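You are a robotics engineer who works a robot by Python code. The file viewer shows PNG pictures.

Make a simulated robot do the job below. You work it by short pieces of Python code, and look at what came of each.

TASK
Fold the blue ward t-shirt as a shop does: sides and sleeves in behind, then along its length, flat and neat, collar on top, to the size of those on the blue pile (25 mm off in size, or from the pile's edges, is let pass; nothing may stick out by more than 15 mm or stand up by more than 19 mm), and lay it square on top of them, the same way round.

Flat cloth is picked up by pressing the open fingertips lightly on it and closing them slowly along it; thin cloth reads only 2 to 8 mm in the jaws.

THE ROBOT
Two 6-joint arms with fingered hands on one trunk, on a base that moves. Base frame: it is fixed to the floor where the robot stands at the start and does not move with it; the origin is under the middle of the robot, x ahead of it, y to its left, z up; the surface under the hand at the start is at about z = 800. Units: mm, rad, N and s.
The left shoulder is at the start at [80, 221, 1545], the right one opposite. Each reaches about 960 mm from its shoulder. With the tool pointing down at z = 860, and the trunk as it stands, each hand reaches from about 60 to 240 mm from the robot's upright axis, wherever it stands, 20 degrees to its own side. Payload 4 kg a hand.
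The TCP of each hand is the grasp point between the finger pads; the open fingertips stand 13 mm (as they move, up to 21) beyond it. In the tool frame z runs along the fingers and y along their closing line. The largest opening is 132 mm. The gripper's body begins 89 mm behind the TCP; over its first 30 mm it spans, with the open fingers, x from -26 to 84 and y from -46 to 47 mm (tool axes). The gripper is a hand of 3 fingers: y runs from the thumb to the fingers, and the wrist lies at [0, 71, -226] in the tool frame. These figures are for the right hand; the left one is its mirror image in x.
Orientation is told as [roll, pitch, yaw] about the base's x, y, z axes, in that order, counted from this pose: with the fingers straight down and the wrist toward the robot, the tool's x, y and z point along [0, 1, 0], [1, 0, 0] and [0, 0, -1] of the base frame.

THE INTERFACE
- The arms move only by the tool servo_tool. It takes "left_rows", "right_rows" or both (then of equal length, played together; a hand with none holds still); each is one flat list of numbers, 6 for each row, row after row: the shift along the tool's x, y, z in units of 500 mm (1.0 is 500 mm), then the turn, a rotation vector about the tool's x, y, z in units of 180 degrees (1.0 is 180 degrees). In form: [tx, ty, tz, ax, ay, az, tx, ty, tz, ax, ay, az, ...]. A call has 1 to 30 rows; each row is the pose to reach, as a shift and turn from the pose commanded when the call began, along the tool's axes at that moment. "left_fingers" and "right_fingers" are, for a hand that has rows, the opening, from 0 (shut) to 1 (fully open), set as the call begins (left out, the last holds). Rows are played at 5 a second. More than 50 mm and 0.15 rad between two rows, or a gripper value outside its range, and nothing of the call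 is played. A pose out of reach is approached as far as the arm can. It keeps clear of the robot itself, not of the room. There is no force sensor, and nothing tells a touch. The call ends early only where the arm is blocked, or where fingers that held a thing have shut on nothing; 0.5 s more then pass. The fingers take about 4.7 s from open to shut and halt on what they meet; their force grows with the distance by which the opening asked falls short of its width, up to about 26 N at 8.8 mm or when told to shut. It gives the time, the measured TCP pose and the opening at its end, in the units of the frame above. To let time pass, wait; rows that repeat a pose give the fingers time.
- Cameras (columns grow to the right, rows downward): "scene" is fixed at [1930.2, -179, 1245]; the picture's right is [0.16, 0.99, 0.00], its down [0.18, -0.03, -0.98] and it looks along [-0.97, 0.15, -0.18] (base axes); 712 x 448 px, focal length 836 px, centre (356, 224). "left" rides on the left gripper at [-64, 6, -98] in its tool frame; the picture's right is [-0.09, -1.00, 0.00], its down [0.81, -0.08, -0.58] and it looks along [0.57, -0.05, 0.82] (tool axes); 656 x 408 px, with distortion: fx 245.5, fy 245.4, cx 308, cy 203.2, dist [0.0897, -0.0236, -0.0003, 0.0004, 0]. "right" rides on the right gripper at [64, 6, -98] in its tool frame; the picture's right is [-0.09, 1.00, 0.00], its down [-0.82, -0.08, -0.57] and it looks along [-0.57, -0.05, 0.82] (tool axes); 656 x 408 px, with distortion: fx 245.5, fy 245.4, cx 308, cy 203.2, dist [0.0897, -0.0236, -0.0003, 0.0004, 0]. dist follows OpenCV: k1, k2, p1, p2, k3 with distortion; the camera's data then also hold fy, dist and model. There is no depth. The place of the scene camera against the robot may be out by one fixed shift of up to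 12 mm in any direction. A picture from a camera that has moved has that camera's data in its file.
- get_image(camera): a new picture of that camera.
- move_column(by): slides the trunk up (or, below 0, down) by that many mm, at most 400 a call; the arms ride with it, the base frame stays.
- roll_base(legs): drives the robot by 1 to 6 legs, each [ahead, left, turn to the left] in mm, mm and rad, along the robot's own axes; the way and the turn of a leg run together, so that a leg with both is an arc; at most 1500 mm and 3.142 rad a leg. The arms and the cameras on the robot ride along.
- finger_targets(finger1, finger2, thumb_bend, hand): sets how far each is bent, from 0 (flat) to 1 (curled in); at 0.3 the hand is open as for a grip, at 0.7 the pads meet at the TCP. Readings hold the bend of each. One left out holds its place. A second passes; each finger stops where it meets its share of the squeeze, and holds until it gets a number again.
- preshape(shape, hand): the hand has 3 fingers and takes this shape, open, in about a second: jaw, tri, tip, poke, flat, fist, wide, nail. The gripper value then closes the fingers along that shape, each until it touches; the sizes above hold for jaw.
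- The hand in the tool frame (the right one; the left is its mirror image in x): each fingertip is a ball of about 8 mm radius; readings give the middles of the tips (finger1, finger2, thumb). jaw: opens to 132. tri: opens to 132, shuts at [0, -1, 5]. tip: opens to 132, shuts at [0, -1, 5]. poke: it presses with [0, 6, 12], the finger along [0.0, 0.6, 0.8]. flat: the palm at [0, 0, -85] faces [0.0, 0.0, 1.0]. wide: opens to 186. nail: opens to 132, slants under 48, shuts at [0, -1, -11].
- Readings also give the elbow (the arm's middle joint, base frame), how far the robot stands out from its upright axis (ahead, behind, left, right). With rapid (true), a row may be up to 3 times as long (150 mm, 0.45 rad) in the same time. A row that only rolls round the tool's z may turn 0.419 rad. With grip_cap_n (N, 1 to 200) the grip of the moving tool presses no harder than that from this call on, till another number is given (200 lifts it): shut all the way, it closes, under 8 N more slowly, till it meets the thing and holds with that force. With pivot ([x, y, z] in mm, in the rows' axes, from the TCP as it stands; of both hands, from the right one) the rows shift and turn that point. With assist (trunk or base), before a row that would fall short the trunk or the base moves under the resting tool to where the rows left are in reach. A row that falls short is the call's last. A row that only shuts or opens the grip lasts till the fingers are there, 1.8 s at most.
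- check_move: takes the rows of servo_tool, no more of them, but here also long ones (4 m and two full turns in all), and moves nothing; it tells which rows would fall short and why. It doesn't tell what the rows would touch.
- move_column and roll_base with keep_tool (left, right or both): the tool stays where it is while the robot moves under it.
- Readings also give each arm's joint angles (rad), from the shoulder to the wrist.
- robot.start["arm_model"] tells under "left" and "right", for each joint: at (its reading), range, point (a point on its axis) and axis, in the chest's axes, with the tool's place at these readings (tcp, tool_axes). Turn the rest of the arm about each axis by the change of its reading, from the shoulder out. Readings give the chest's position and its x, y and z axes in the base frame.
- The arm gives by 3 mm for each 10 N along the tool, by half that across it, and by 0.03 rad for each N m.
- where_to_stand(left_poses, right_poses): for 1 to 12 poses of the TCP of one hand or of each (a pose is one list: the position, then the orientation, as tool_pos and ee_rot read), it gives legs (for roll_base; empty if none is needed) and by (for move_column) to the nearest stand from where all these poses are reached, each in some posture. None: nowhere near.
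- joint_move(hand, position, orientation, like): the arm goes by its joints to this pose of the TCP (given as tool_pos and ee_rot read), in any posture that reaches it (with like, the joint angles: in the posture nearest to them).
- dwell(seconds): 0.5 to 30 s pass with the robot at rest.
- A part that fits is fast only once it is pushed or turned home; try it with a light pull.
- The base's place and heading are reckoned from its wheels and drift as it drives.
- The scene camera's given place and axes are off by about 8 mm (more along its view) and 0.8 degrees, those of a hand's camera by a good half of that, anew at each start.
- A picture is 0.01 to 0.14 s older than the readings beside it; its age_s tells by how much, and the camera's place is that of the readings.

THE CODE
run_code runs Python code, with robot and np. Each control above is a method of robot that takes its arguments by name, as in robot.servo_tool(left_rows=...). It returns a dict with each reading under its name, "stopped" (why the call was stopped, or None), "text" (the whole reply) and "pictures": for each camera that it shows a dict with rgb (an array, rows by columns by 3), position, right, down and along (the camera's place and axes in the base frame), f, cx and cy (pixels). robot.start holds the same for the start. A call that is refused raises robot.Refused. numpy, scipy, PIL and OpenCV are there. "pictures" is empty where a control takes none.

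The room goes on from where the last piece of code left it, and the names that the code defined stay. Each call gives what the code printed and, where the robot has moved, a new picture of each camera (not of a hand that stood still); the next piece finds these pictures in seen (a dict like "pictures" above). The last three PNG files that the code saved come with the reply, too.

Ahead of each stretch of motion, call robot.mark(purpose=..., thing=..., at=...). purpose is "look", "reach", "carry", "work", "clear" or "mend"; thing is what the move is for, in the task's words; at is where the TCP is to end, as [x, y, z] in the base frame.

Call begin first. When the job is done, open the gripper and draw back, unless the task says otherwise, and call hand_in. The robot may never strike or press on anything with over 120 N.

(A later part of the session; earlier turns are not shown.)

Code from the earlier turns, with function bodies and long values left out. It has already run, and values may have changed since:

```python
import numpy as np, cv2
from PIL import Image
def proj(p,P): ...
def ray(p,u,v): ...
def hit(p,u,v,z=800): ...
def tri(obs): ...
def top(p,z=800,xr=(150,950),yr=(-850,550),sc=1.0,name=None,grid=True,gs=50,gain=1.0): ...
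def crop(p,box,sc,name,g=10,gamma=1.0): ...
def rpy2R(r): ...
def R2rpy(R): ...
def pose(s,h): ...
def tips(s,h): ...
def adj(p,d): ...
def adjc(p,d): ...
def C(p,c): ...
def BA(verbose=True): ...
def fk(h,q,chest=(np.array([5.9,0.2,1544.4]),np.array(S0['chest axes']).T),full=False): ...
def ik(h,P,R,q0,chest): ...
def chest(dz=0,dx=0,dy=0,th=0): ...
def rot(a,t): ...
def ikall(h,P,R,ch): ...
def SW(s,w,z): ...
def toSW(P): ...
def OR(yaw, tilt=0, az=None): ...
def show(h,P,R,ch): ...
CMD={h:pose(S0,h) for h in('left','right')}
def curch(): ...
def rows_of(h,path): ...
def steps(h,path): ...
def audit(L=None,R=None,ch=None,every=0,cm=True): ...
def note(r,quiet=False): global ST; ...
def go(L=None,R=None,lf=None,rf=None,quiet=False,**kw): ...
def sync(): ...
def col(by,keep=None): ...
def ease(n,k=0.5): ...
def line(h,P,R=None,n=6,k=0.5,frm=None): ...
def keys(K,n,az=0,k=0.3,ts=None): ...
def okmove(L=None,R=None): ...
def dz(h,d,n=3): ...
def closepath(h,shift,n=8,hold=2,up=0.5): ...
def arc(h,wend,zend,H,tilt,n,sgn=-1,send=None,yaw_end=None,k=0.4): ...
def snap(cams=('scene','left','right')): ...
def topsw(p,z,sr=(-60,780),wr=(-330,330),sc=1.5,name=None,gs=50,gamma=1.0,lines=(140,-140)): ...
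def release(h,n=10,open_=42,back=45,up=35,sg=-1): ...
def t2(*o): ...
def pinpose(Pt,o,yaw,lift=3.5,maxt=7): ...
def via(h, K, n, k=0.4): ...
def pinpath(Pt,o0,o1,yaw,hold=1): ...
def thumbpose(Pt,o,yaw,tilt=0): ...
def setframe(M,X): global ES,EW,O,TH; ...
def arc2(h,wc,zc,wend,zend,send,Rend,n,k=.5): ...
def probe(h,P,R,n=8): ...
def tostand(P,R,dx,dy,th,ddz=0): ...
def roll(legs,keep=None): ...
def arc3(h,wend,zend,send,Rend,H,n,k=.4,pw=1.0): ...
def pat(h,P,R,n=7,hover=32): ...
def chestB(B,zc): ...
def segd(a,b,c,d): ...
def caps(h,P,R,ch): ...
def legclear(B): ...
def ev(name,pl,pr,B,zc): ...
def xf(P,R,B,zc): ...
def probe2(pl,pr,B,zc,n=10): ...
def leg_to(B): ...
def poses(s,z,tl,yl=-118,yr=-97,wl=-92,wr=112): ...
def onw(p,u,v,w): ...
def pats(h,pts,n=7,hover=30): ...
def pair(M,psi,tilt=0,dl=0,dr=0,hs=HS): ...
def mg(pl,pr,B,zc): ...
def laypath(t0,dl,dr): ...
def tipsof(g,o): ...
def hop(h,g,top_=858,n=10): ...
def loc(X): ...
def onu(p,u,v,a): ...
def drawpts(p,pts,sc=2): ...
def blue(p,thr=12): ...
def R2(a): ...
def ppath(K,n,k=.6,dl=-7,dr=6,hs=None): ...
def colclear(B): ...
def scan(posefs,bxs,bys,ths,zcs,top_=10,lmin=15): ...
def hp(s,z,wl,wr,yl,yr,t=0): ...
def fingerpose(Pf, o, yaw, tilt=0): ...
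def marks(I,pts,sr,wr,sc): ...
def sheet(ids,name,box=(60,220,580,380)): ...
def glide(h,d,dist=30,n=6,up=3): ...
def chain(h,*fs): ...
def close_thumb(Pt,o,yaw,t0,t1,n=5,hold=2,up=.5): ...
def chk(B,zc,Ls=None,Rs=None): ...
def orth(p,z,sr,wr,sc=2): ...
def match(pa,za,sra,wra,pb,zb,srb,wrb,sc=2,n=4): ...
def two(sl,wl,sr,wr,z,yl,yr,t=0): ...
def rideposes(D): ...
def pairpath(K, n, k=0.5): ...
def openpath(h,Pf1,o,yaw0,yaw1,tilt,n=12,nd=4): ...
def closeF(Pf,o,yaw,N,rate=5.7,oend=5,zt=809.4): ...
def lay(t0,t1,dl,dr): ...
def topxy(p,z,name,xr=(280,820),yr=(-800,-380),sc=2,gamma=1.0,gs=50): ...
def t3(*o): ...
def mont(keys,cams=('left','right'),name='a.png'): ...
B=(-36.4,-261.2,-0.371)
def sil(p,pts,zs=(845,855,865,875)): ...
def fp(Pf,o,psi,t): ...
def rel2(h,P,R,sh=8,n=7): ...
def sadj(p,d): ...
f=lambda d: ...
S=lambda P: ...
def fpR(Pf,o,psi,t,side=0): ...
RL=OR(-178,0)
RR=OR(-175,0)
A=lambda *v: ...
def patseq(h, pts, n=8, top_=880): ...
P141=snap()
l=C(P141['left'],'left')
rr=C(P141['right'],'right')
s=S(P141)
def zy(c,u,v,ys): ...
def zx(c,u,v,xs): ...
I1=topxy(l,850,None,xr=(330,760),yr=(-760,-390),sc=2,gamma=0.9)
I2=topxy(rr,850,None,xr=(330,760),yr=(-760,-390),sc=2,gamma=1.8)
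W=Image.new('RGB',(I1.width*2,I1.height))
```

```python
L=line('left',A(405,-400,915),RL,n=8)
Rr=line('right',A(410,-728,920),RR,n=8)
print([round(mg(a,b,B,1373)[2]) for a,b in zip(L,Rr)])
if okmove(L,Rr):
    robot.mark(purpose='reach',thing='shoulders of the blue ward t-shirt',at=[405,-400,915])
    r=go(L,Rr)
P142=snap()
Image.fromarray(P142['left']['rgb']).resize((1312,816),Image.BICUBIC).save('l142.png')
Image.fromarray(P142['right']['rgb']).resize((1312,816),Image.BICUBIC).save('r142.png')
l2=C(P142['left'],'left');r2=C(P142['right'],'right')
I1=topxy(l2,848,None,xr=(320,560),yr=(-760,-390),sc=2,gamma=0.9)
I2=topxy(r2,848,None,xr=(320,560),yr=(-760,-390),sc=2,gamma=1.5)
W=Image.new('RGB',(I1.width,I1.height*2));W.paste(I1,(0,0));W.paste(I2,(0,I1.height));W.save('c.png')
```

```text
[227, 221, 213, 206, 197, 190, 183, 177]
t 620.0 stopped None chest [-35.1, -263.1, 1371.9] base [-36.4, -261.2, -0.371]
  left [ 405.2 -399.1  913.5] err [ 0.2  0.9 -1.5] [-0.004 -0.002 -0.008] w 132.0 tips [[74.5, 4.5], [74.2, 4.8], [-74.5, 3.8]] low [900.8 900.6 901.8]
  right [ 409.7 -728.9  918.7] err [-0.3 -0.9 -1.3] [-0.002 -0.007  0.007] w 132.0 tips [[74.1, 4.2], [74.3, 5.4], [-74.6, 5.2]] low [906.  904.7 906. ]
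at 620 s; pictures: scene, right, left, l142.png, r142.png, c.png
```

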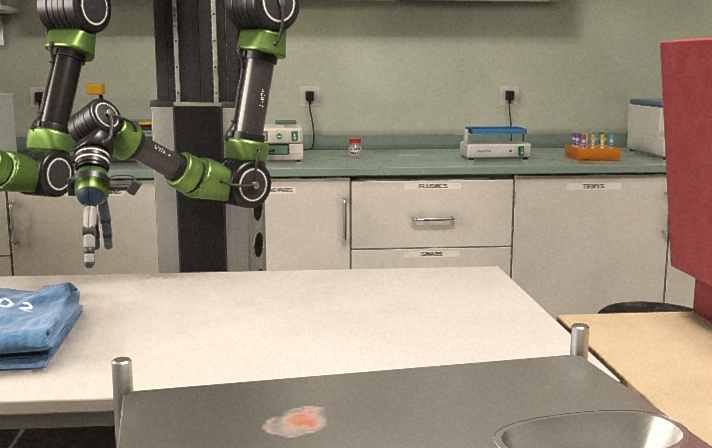

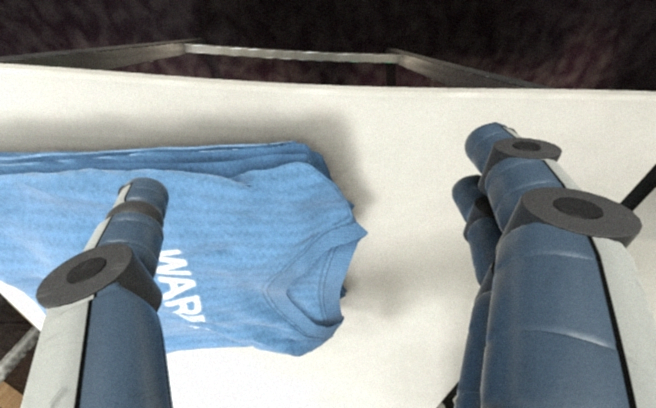

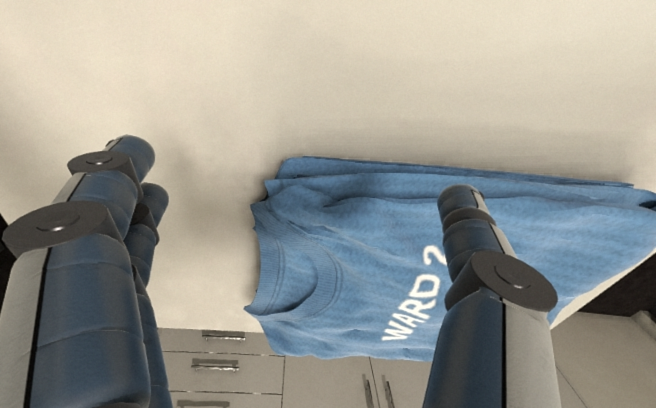

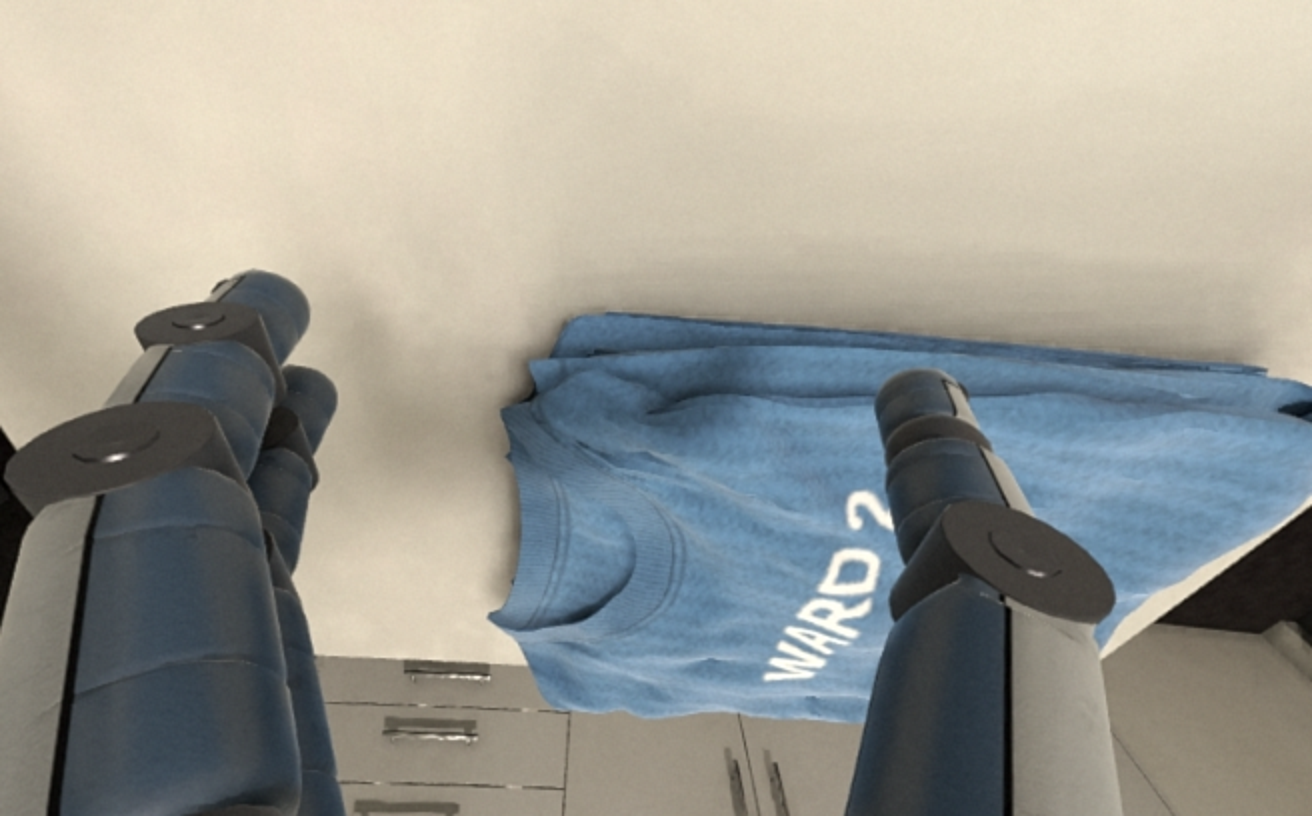

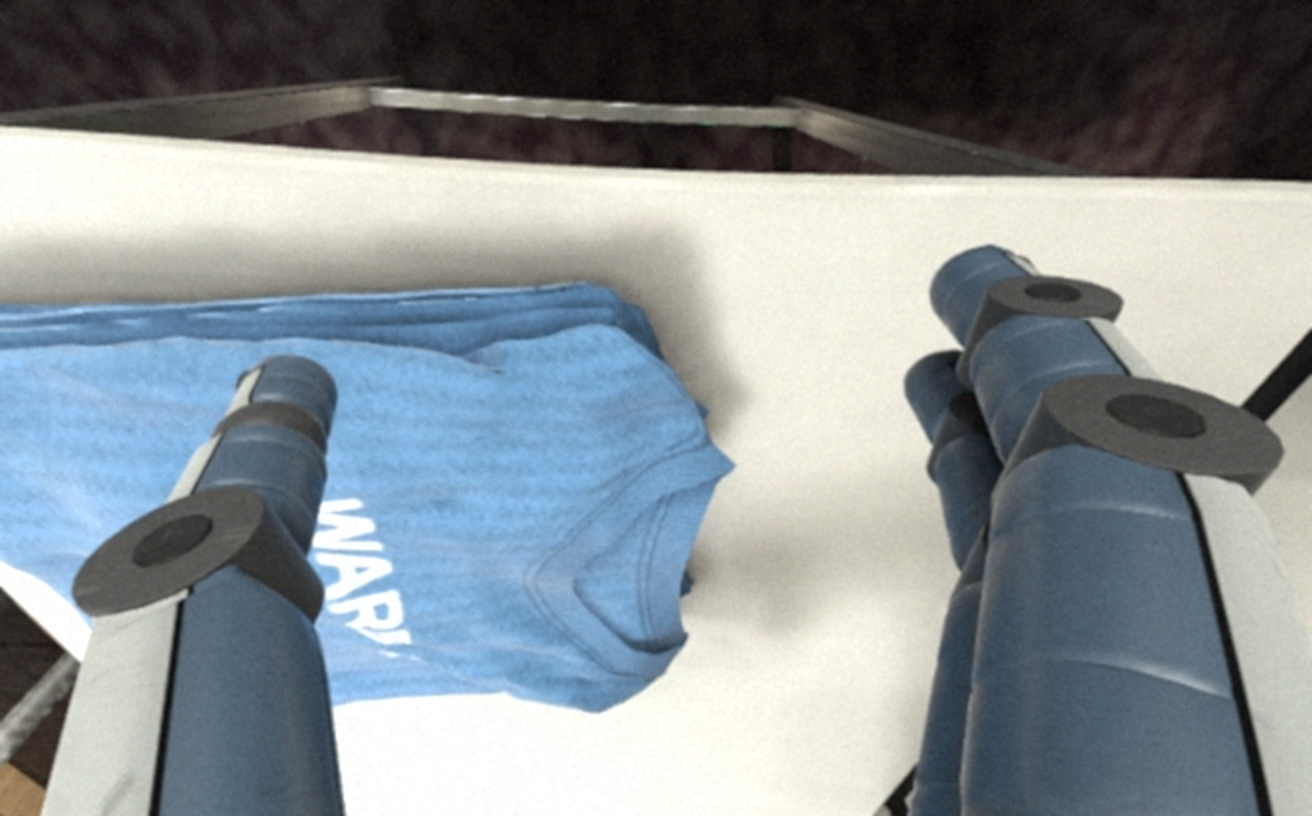

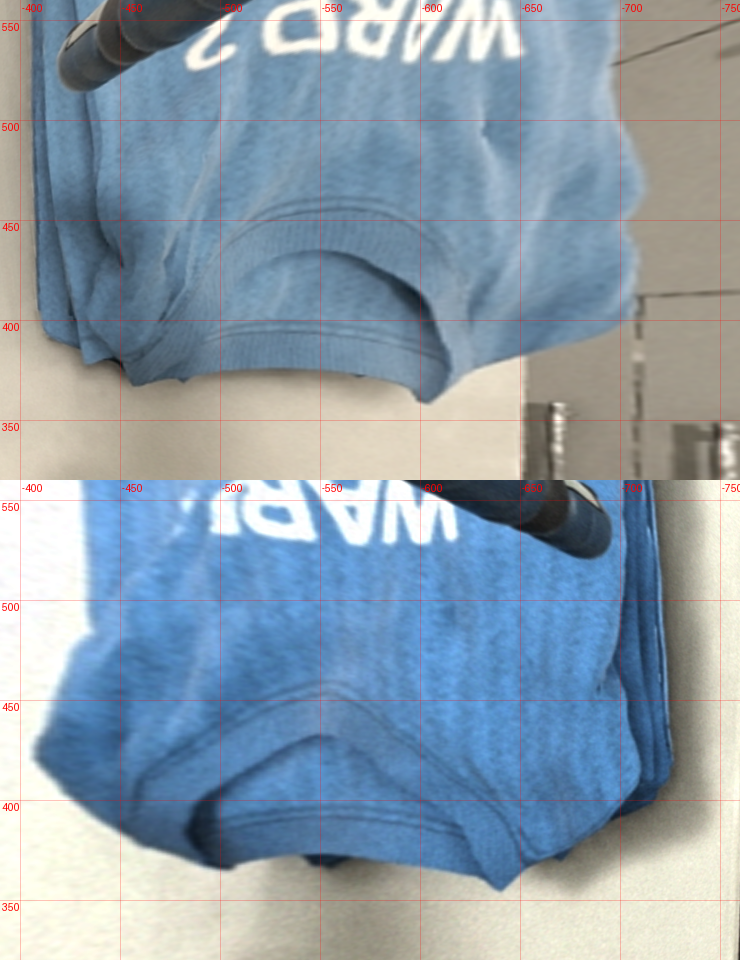

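```python
crop(P142['left'],(235,145,405,275),7,'a.png',g=10,gamma=0.75)
crop(P142['right'],(230,270,370,370),8,'b.png',g=10,gamma=1.5)
crop(P142['right'],(220,130,380,260),7,'c.png',g=10,gamma=1.3)
```

```text
at 620 s; pictures: a.png, b.png, c.png
```

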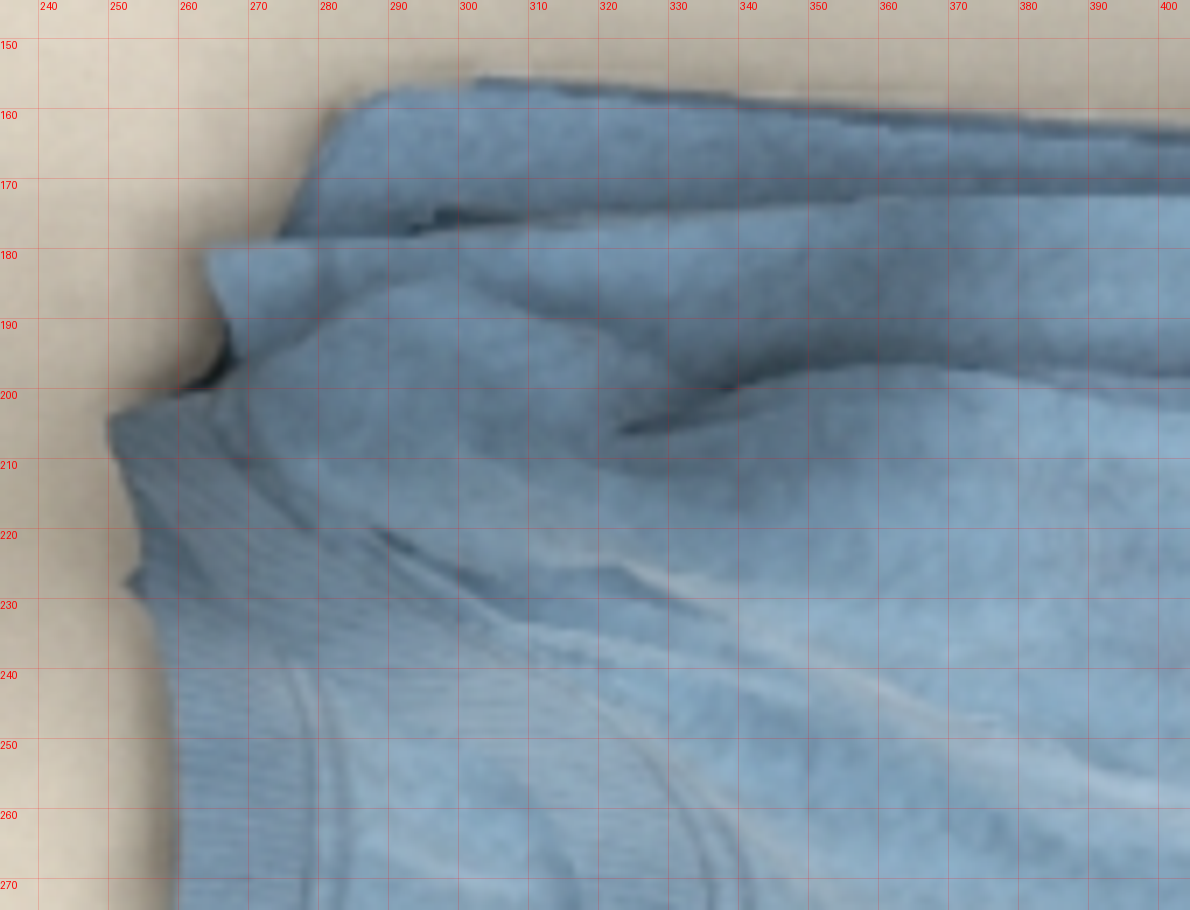

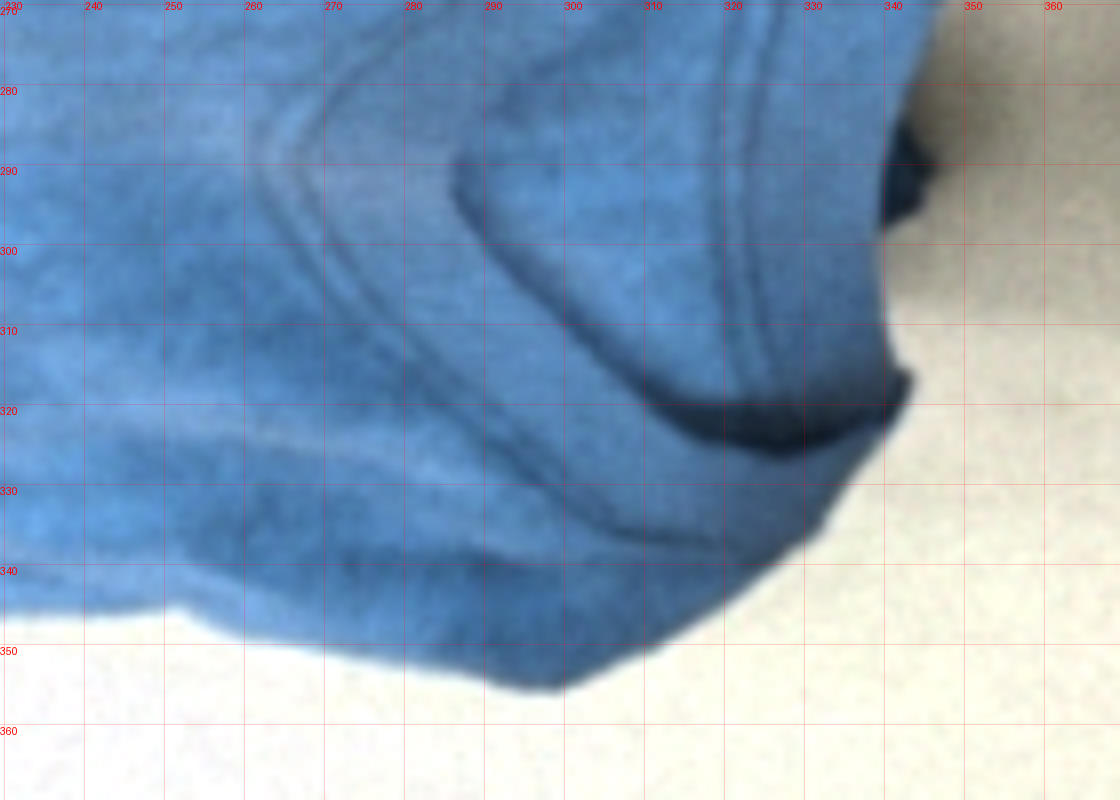

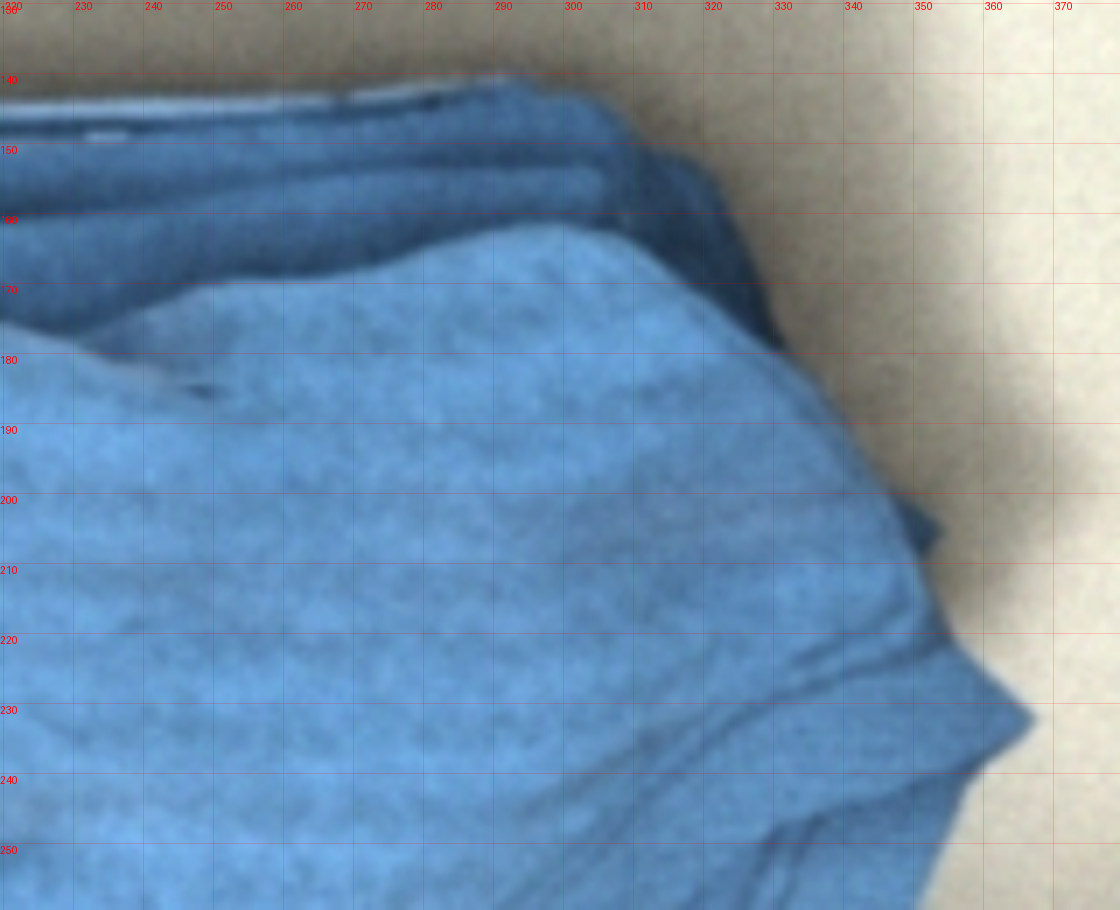

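```python
s=S(P142)
print('L collar tip', t3((l2,250.5,204),(r2,343,317)))
print('R collar tip', t3((l2,244,308.5),(r2,367.5,232.5)))
print('peak', t3((r2,298,356),(s,68.5,282)), t3((r2,298,356),(rr,409,363)))
X=np.array(t3((r2,298,356),(s,68.5,282))[0]);print('peak in left',proj(l2,X))
print('L shoulder corner', t3((l2,297,184),(s,76.5,289)))
print('L hem corner', t3((l2,264,179.5),(s,79,290.5)))
print('L pile corner', t3((l2,285,159),(s,82,305)))
print('notch', t3((l2,323,206),(l,171,215)))
print('R shoulder', t3((r2,300,162),(l2,276,354)), hit(r2,300,162,850).round(0))
print('R hem', hit(r2,304,154,835).round(0), 'R pile',hit(r2,303,144,825).round(0),hit(r2,320,153,810).round(0))
print('collar front L rim', t3((r2,327,326),(l2,275,238)))
for u,v in [(298,356),(280,352),(252,345.5),(310,351),(320,345),(330,337)]:
    print('R sil',u,v,zy(r2,u,v,[-440,-455,-470]))
for u,v in [(276,354),(300,355),(330,357),(350,354),(400,358),(430,361),(262,322)]:
    print('L sil',u,v,zy(l2,u,v,[-660,-675,-690]))
```

```text
L collar tip ([362.4, -470.9, 828.1], [[-1.5, 0.1], [-1.0, -0.2]])
R collar tip ([352.9, -628.1, 834.0], [[-2.3, 0.5], [-2.9, -0.5]])
peak ([421.1, -445.8, 864.2], [[-0.2, -0.8], [0.1, -0.5]]) ([420.7, -449.5, 866.6], [[-0.0, -0.0], [-0.0, 0.0]])
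peak in left [318.233 212.352]
L shoulder corner ([403.4, -436.0, 844.8], [[-0.1, 1.5], [0.5, 0.3]])
L hem corner ([376.4, -438.8, 835.5], [[0.0, -0.4], [-0.2, -0.1]])
L pile corner ([391.3, -431.1, 811.4], [[-0.0, 0.7], [0.3, 0.1]])
notch ([425.1, -445.4, 856.5], [[0.0, 0.4], [-0.0, -0.4]])
R shoulder ([407.5, -709.3, 846.7], [[9.3, 0.0], [5.1, 0.5]]) [ 414. -711.  850.]
R hem [ 412. -711.  835.] R pile [ 413. -715.  825.] [ 398. -701.  810.]
collar front L rim ([386.9, -489.1, 850.6], [[-1.7, -0.2], [-2.5, -0.0]])
R sil 298 356 [[421.0, -440.0, 863.0], [420.0, -455.0, 869.0], [420.0, -470.0, 876.0]]
R sil 280 352 [[445.0, -440.0, 858.0], [443.0, -455.0, 865.0], [442.0, -470.0, 872.0]]
R sil 252 345.5 [[483.0, -440.0, 850.0], [480.0, -455.0, 857.0], [477.0, -470.0, 864.0]]
R sil 310 351 [[406.0, -440.0, 857.0], [406.0, -455.0, 863.0], [406.0, -470.0, 870.0]]
R sil 320 345 [[392.0, -440.0, 849.0], [393.0, -455.0, 856.0], [393.0, -470.0, 863.0]]
R sil 330 337 [[378.0, -440.0, 839.0], [379.0, -455.0, 846.0], [380.0, -470.0, 854.0]]
L sil 276 354 [[400.0, -660.0, 868.0], [400.0, -675.0, 862.0], [400.0, -690.0, 855.0]]
L sil 300 355 [[429.0, -660.0, 868.0], [431.0, -675.0, 861.0], [432.0, -690.0, 855.0]]
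L sil 330 357 [[466.0, -660.0, 868.0], [469.0, -675.0, 862.0], [472.0, -690.0, 855.0]]
L sil 350 354 [[491.0, -660.0, 863.0], [496.0, -675.0, 857.0], [500.0, -690.0, 850.0]]
L sil 400 358 [[554.0, -660.0, 864.0], [561.0, -675.0, 857.0], [569.0, -690.0, 850.0]]
L sil 430 361 [[592.0, -660.0, 864.0], [601.0, -675.0, 857.0], [610.0, -690.0, 850.0]]
L sil 262 322 [[378.0, -660.0, 831.0], [377.0, -675.0, 823.0], [376.0, -690.0, 814.0]]
at 620 s; pictures: none, as the robot has not moved
```

```python
F=lambda x,y,low: fp((x,y,low+8),132,-178,13)
L=chain('left',
  lambda: via('left',[F(408,-450,882),F(410,-452,858),F(409,-452,838)],10,k=.7),
  lambda: via('left',[F(402,-449.5,836.5),F(394,-447,835)],6,k=.5),
  lambda: via('left',[F(393.5,-447,828)],3,k=.5))
L+= [L[-1]]
print([round(mg(a,CMD['right'],B,1373)[2]) for a in L], L[-1][0].round(0))
if okmove(L,None):
    robot.mark(purpose='work',thing='blue ward t-shirt: smooth the left shoulder flat',at=[float(v) for v in L[-1][0]])
    r=go(L,None)
P143=snap()
crop(P143['scene'],(0,240,140,380),7,'s143.png',g=0)
Image.fromarray(P143['left']['rgb']).resize((1312,816),Image.BICUBIC).save('l143.png')
crop(P143['right'],(200,270,380,390),6,'b.png',g=10,gamma=1.5)
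```

```text
[174, 169, 162, 155, 148, 142, 138, 137, 137, 136, 136, 135, 135, 134, 133, 133, 133, 132, 132, 132] [ 464. -445.  858.]
t 624.2 stopped None chest [-34.8, -263.3, 1371.9] base [-36.4, -261.2, -0.371]
  left [ 464.7 -443.9  856.7] err [ 0.3  0.6 -1. ] [-0.     0.004 -0.007] w 132.0 tips [[74.5, 4.5], [74.2, 4.8], [-74.5, 3.8]] low [827.8 827.6 861.5]
  right [ 410.  -728.7  918.8] err [ 0.  -0.7 -1.2] [-0.003 -0.005  0.007] w 132.0 tips [[74.1, 4.2], [74.3, 5.4], [-74.6, 5.2]] low [906.3 905.  906. ]
at 624 s; pictures: scene, left, s143.png, l143.png, b.png
```

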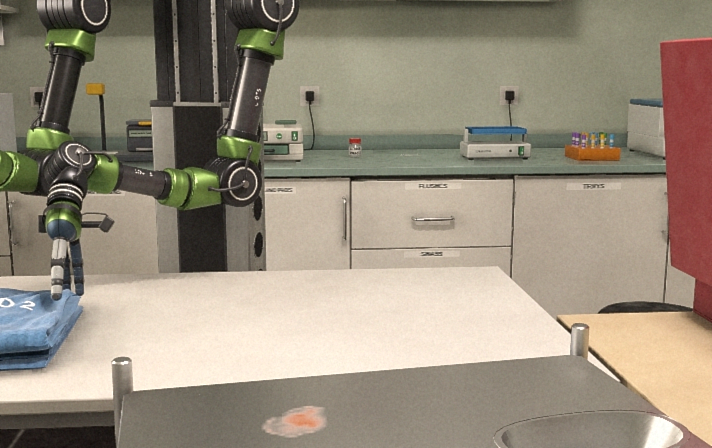

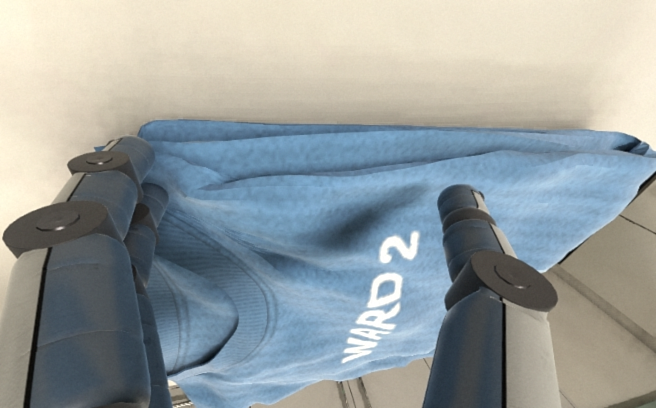

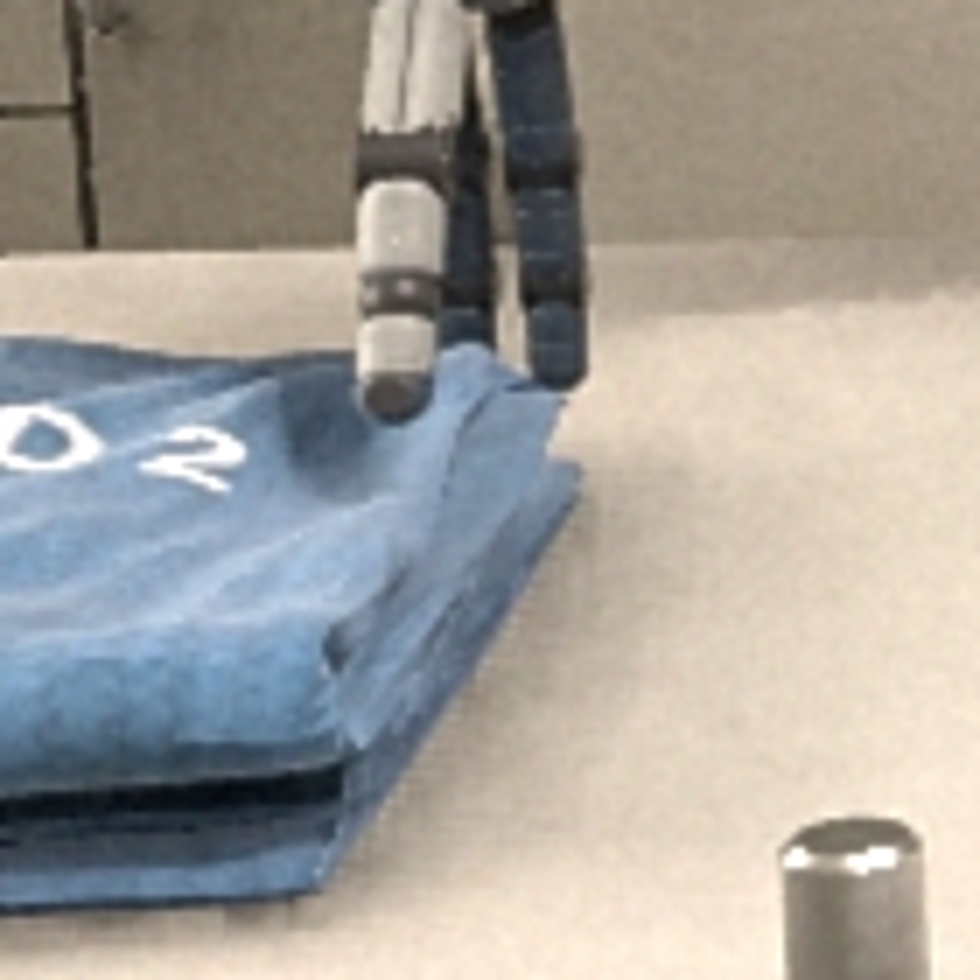

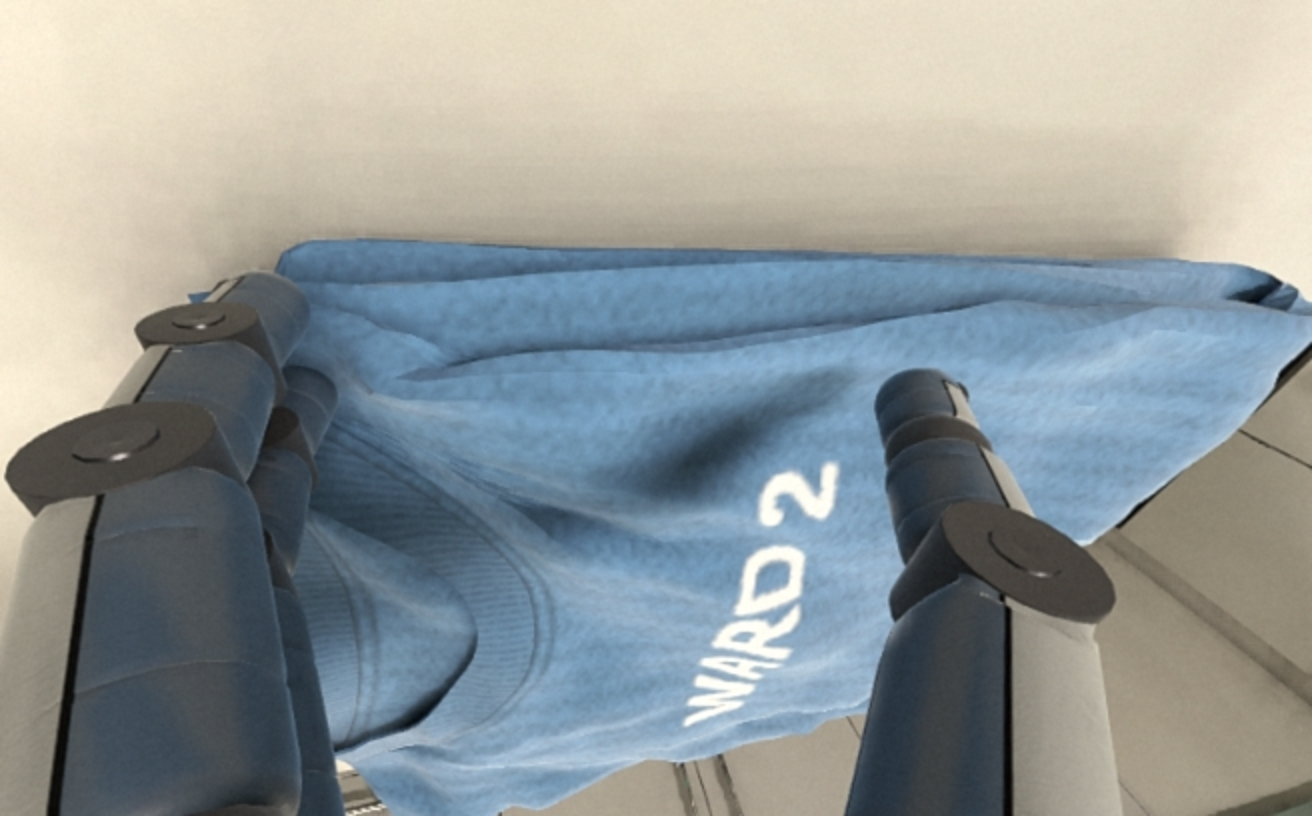

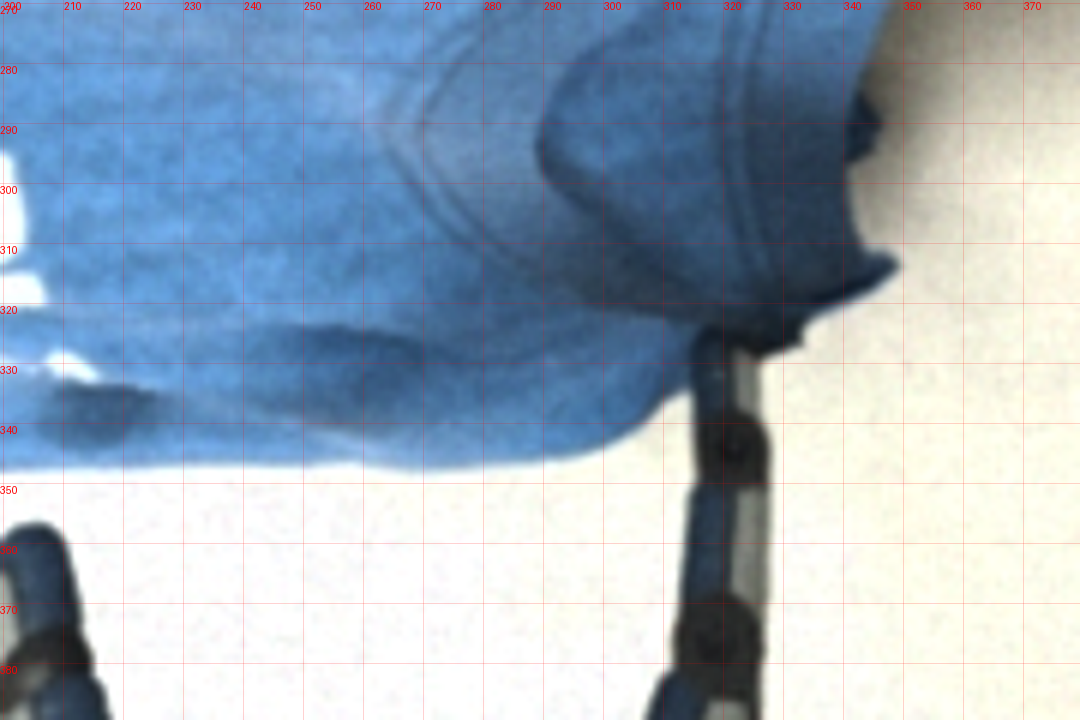

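```python
L=via('left',[F(393.5,-447,850),F(405,-448,878),F(440,-452,885)],8,k=.6)
if okmove(L,None):
    r=go(L,None)
P144=snap()
crop(P144['scene'],(0,240,140,380),7,'s144.png',g=0)
Image.fromarray(P144['left']['rgb']).resize((1312,816),Image.BICUBIC).save('l144.png')
crop(P144['right'],(200,270,380,390),6,'b.png',g=10,gamma=1.5)
```

```text
t 626.3 stopped None chest [-34.4, -263.5, 1371.9] base [-36.4, -261.2, -0.371]
  left [ 511.2 -449.3  913. ] err [ 0.3  0.2 -1.7] [ 0.002  0.004 -0.007] w 132.0 tips [[74.5, 4.5], [74.2, 4.8], [-74.5, 3.8]] low [884.2 883.9 917.8]
  right [ 410.1 -728.8  918.7] err [ 0.1 -0.8 -1.3] [-0.003 -0.005  0.007] w 132.0 tips [[74.1, 4.2], [74.3, 5.4], [-74.6, 5.2]] low [906.2 904.9 905.9]
at 626 s; pictures: scene, left, s144.png, l144.png, b.png
```

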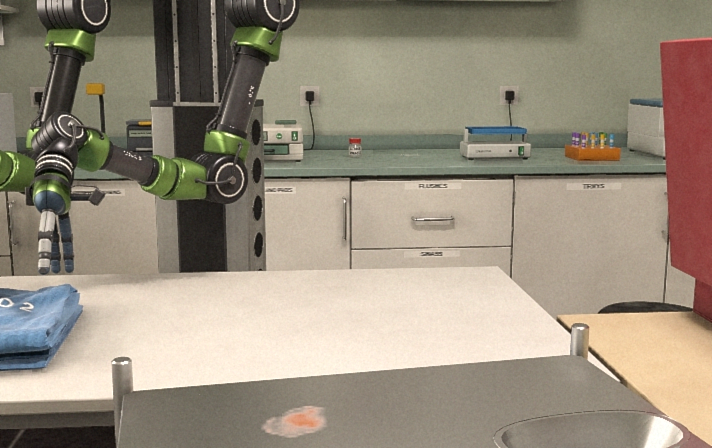

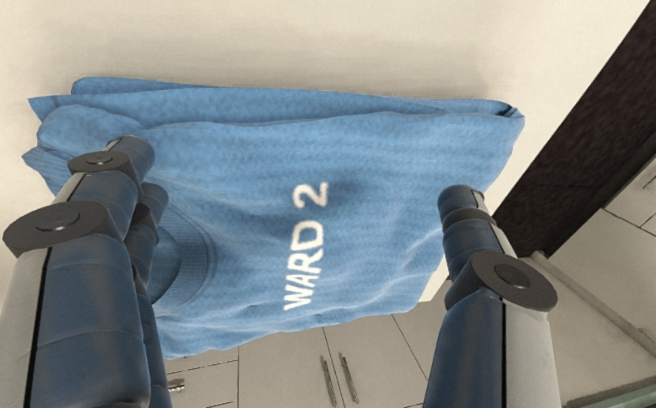

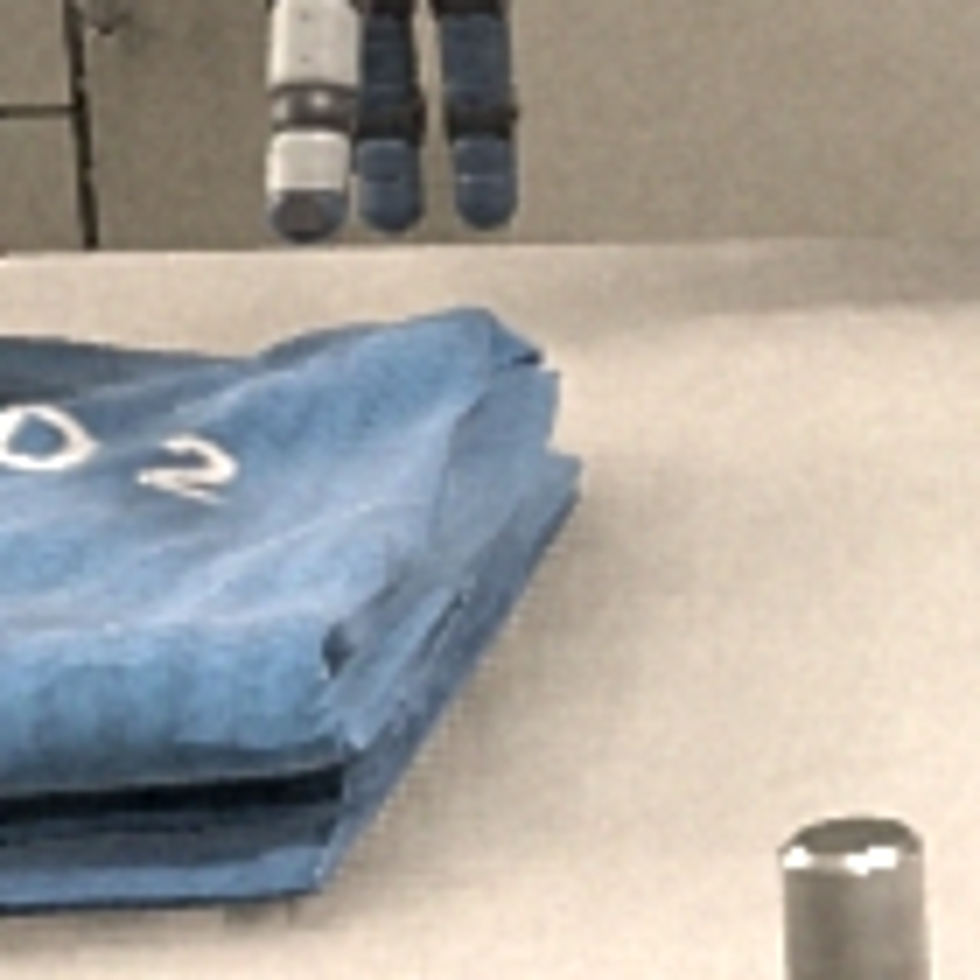

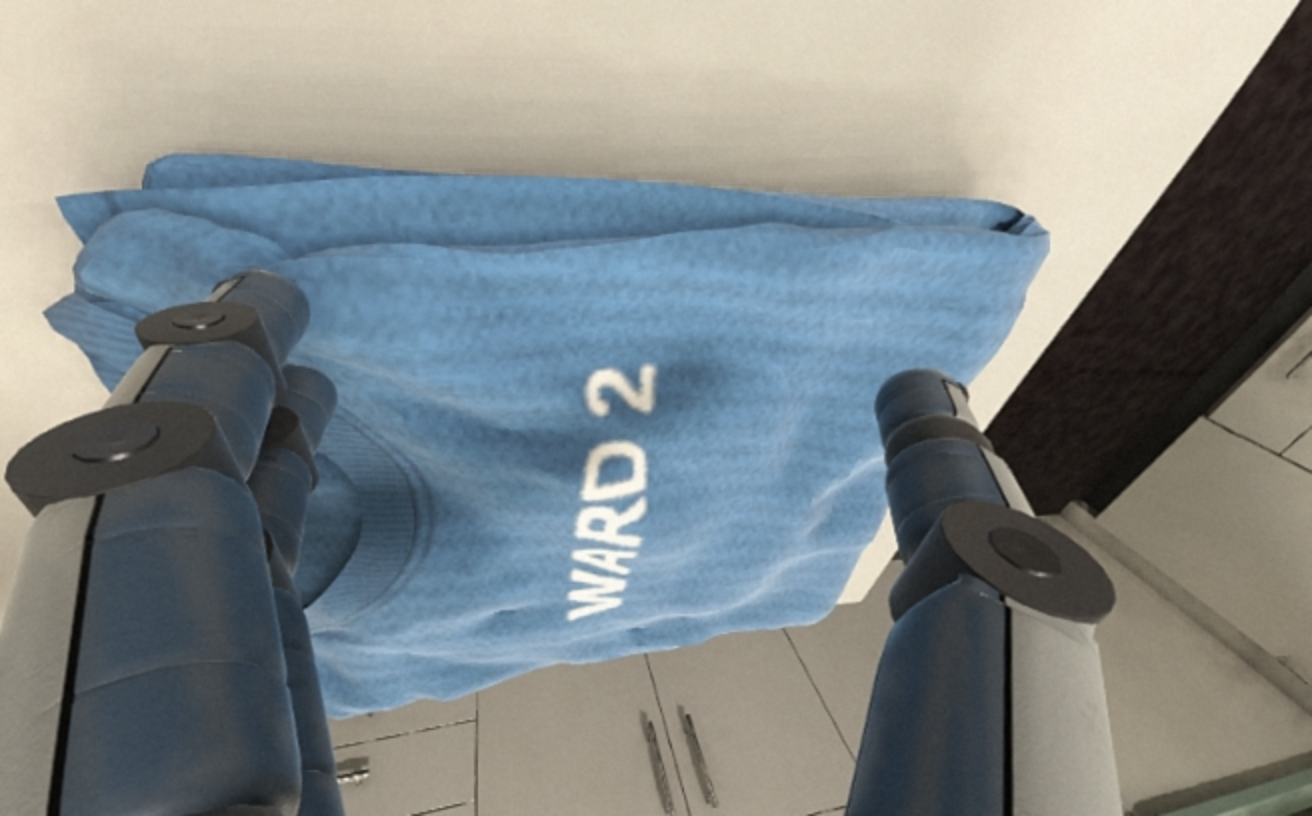

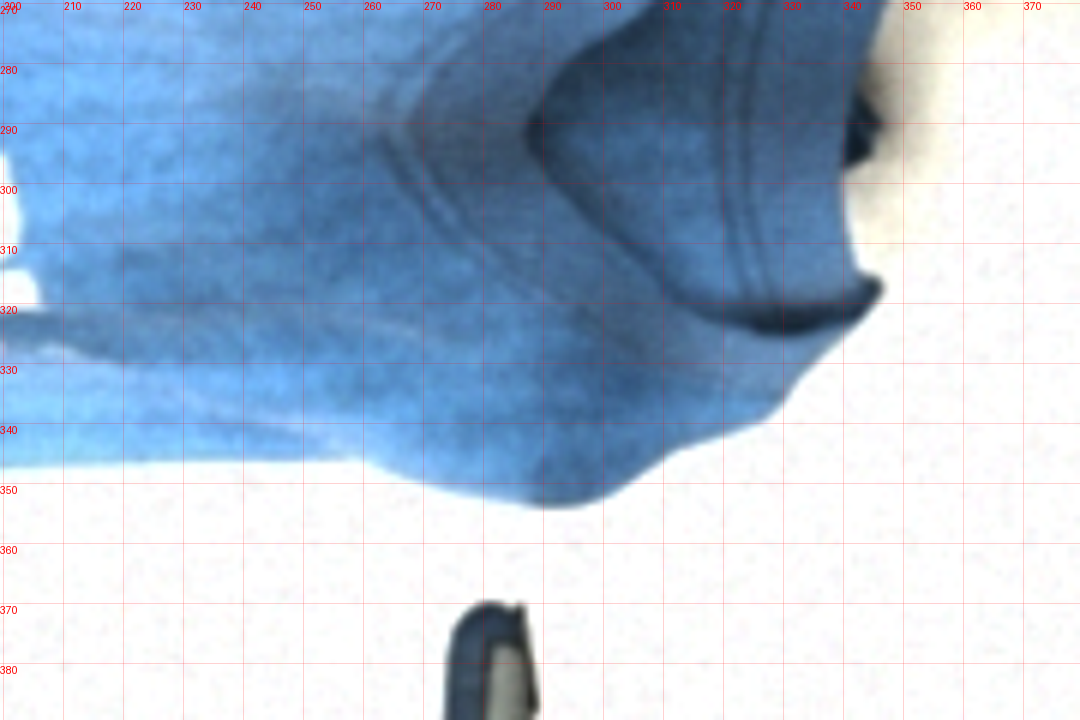

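```python
L=chain('left',
  lambda: via('left',[F(441,-464,868),F(441,-466,852),F(441,-465,839)],7,k=.7),
  lambda: via('left',[F(441,-457,837),F(441,-448,835)],6,k=.5),
  lambda: via('left',[F(441,-447,825)],3,k=.5))
L+= [L[-1]]
if okmove(L,None):
    robot.mark(purpose='work',thing='blue ward t-shirt: smooth the left shoulder flat',at=[float(v) for v in L[-1][0]])
    r=go(L,None)
P145=snap()
crop(P145['scene'],(0,240,140,380),7,'s145.png',g=0)
Image.fromarray(P145['left']['rgb']).resize((1312,816),Image.BICUBIC).save('l145.png')
crop(P145['right'],(200,270,380,390),6,'b.png',g=10,gamma=1.5)
```

```text
t 629.8 stopped None chest [-35.0, -263.4, 1372.0] base [-36.4, -261.2, -0.371]
  left [ 511.6 -444.4  855.4] err [-0.3  0.1  0.7] [-0.003  0.009 -0.004] w 132.0 tips [[74.5, 4.5], [75.2, 5.1], [-74.5, 3.8]] low [826.9 826.2 859.8]
  right [ 409.8 -728.8  918.9] err [-0.2 -0.8 -1.1] [-0.002 -0.007  0.007] w 132.0 tips [[74.1, 4.2], [74.3, 5.4], [-74.6, 5.2]] low [906.2 904.9 906.2]
at 630 s; pictures: scene, left, s145.png, l145.png, b.png
```

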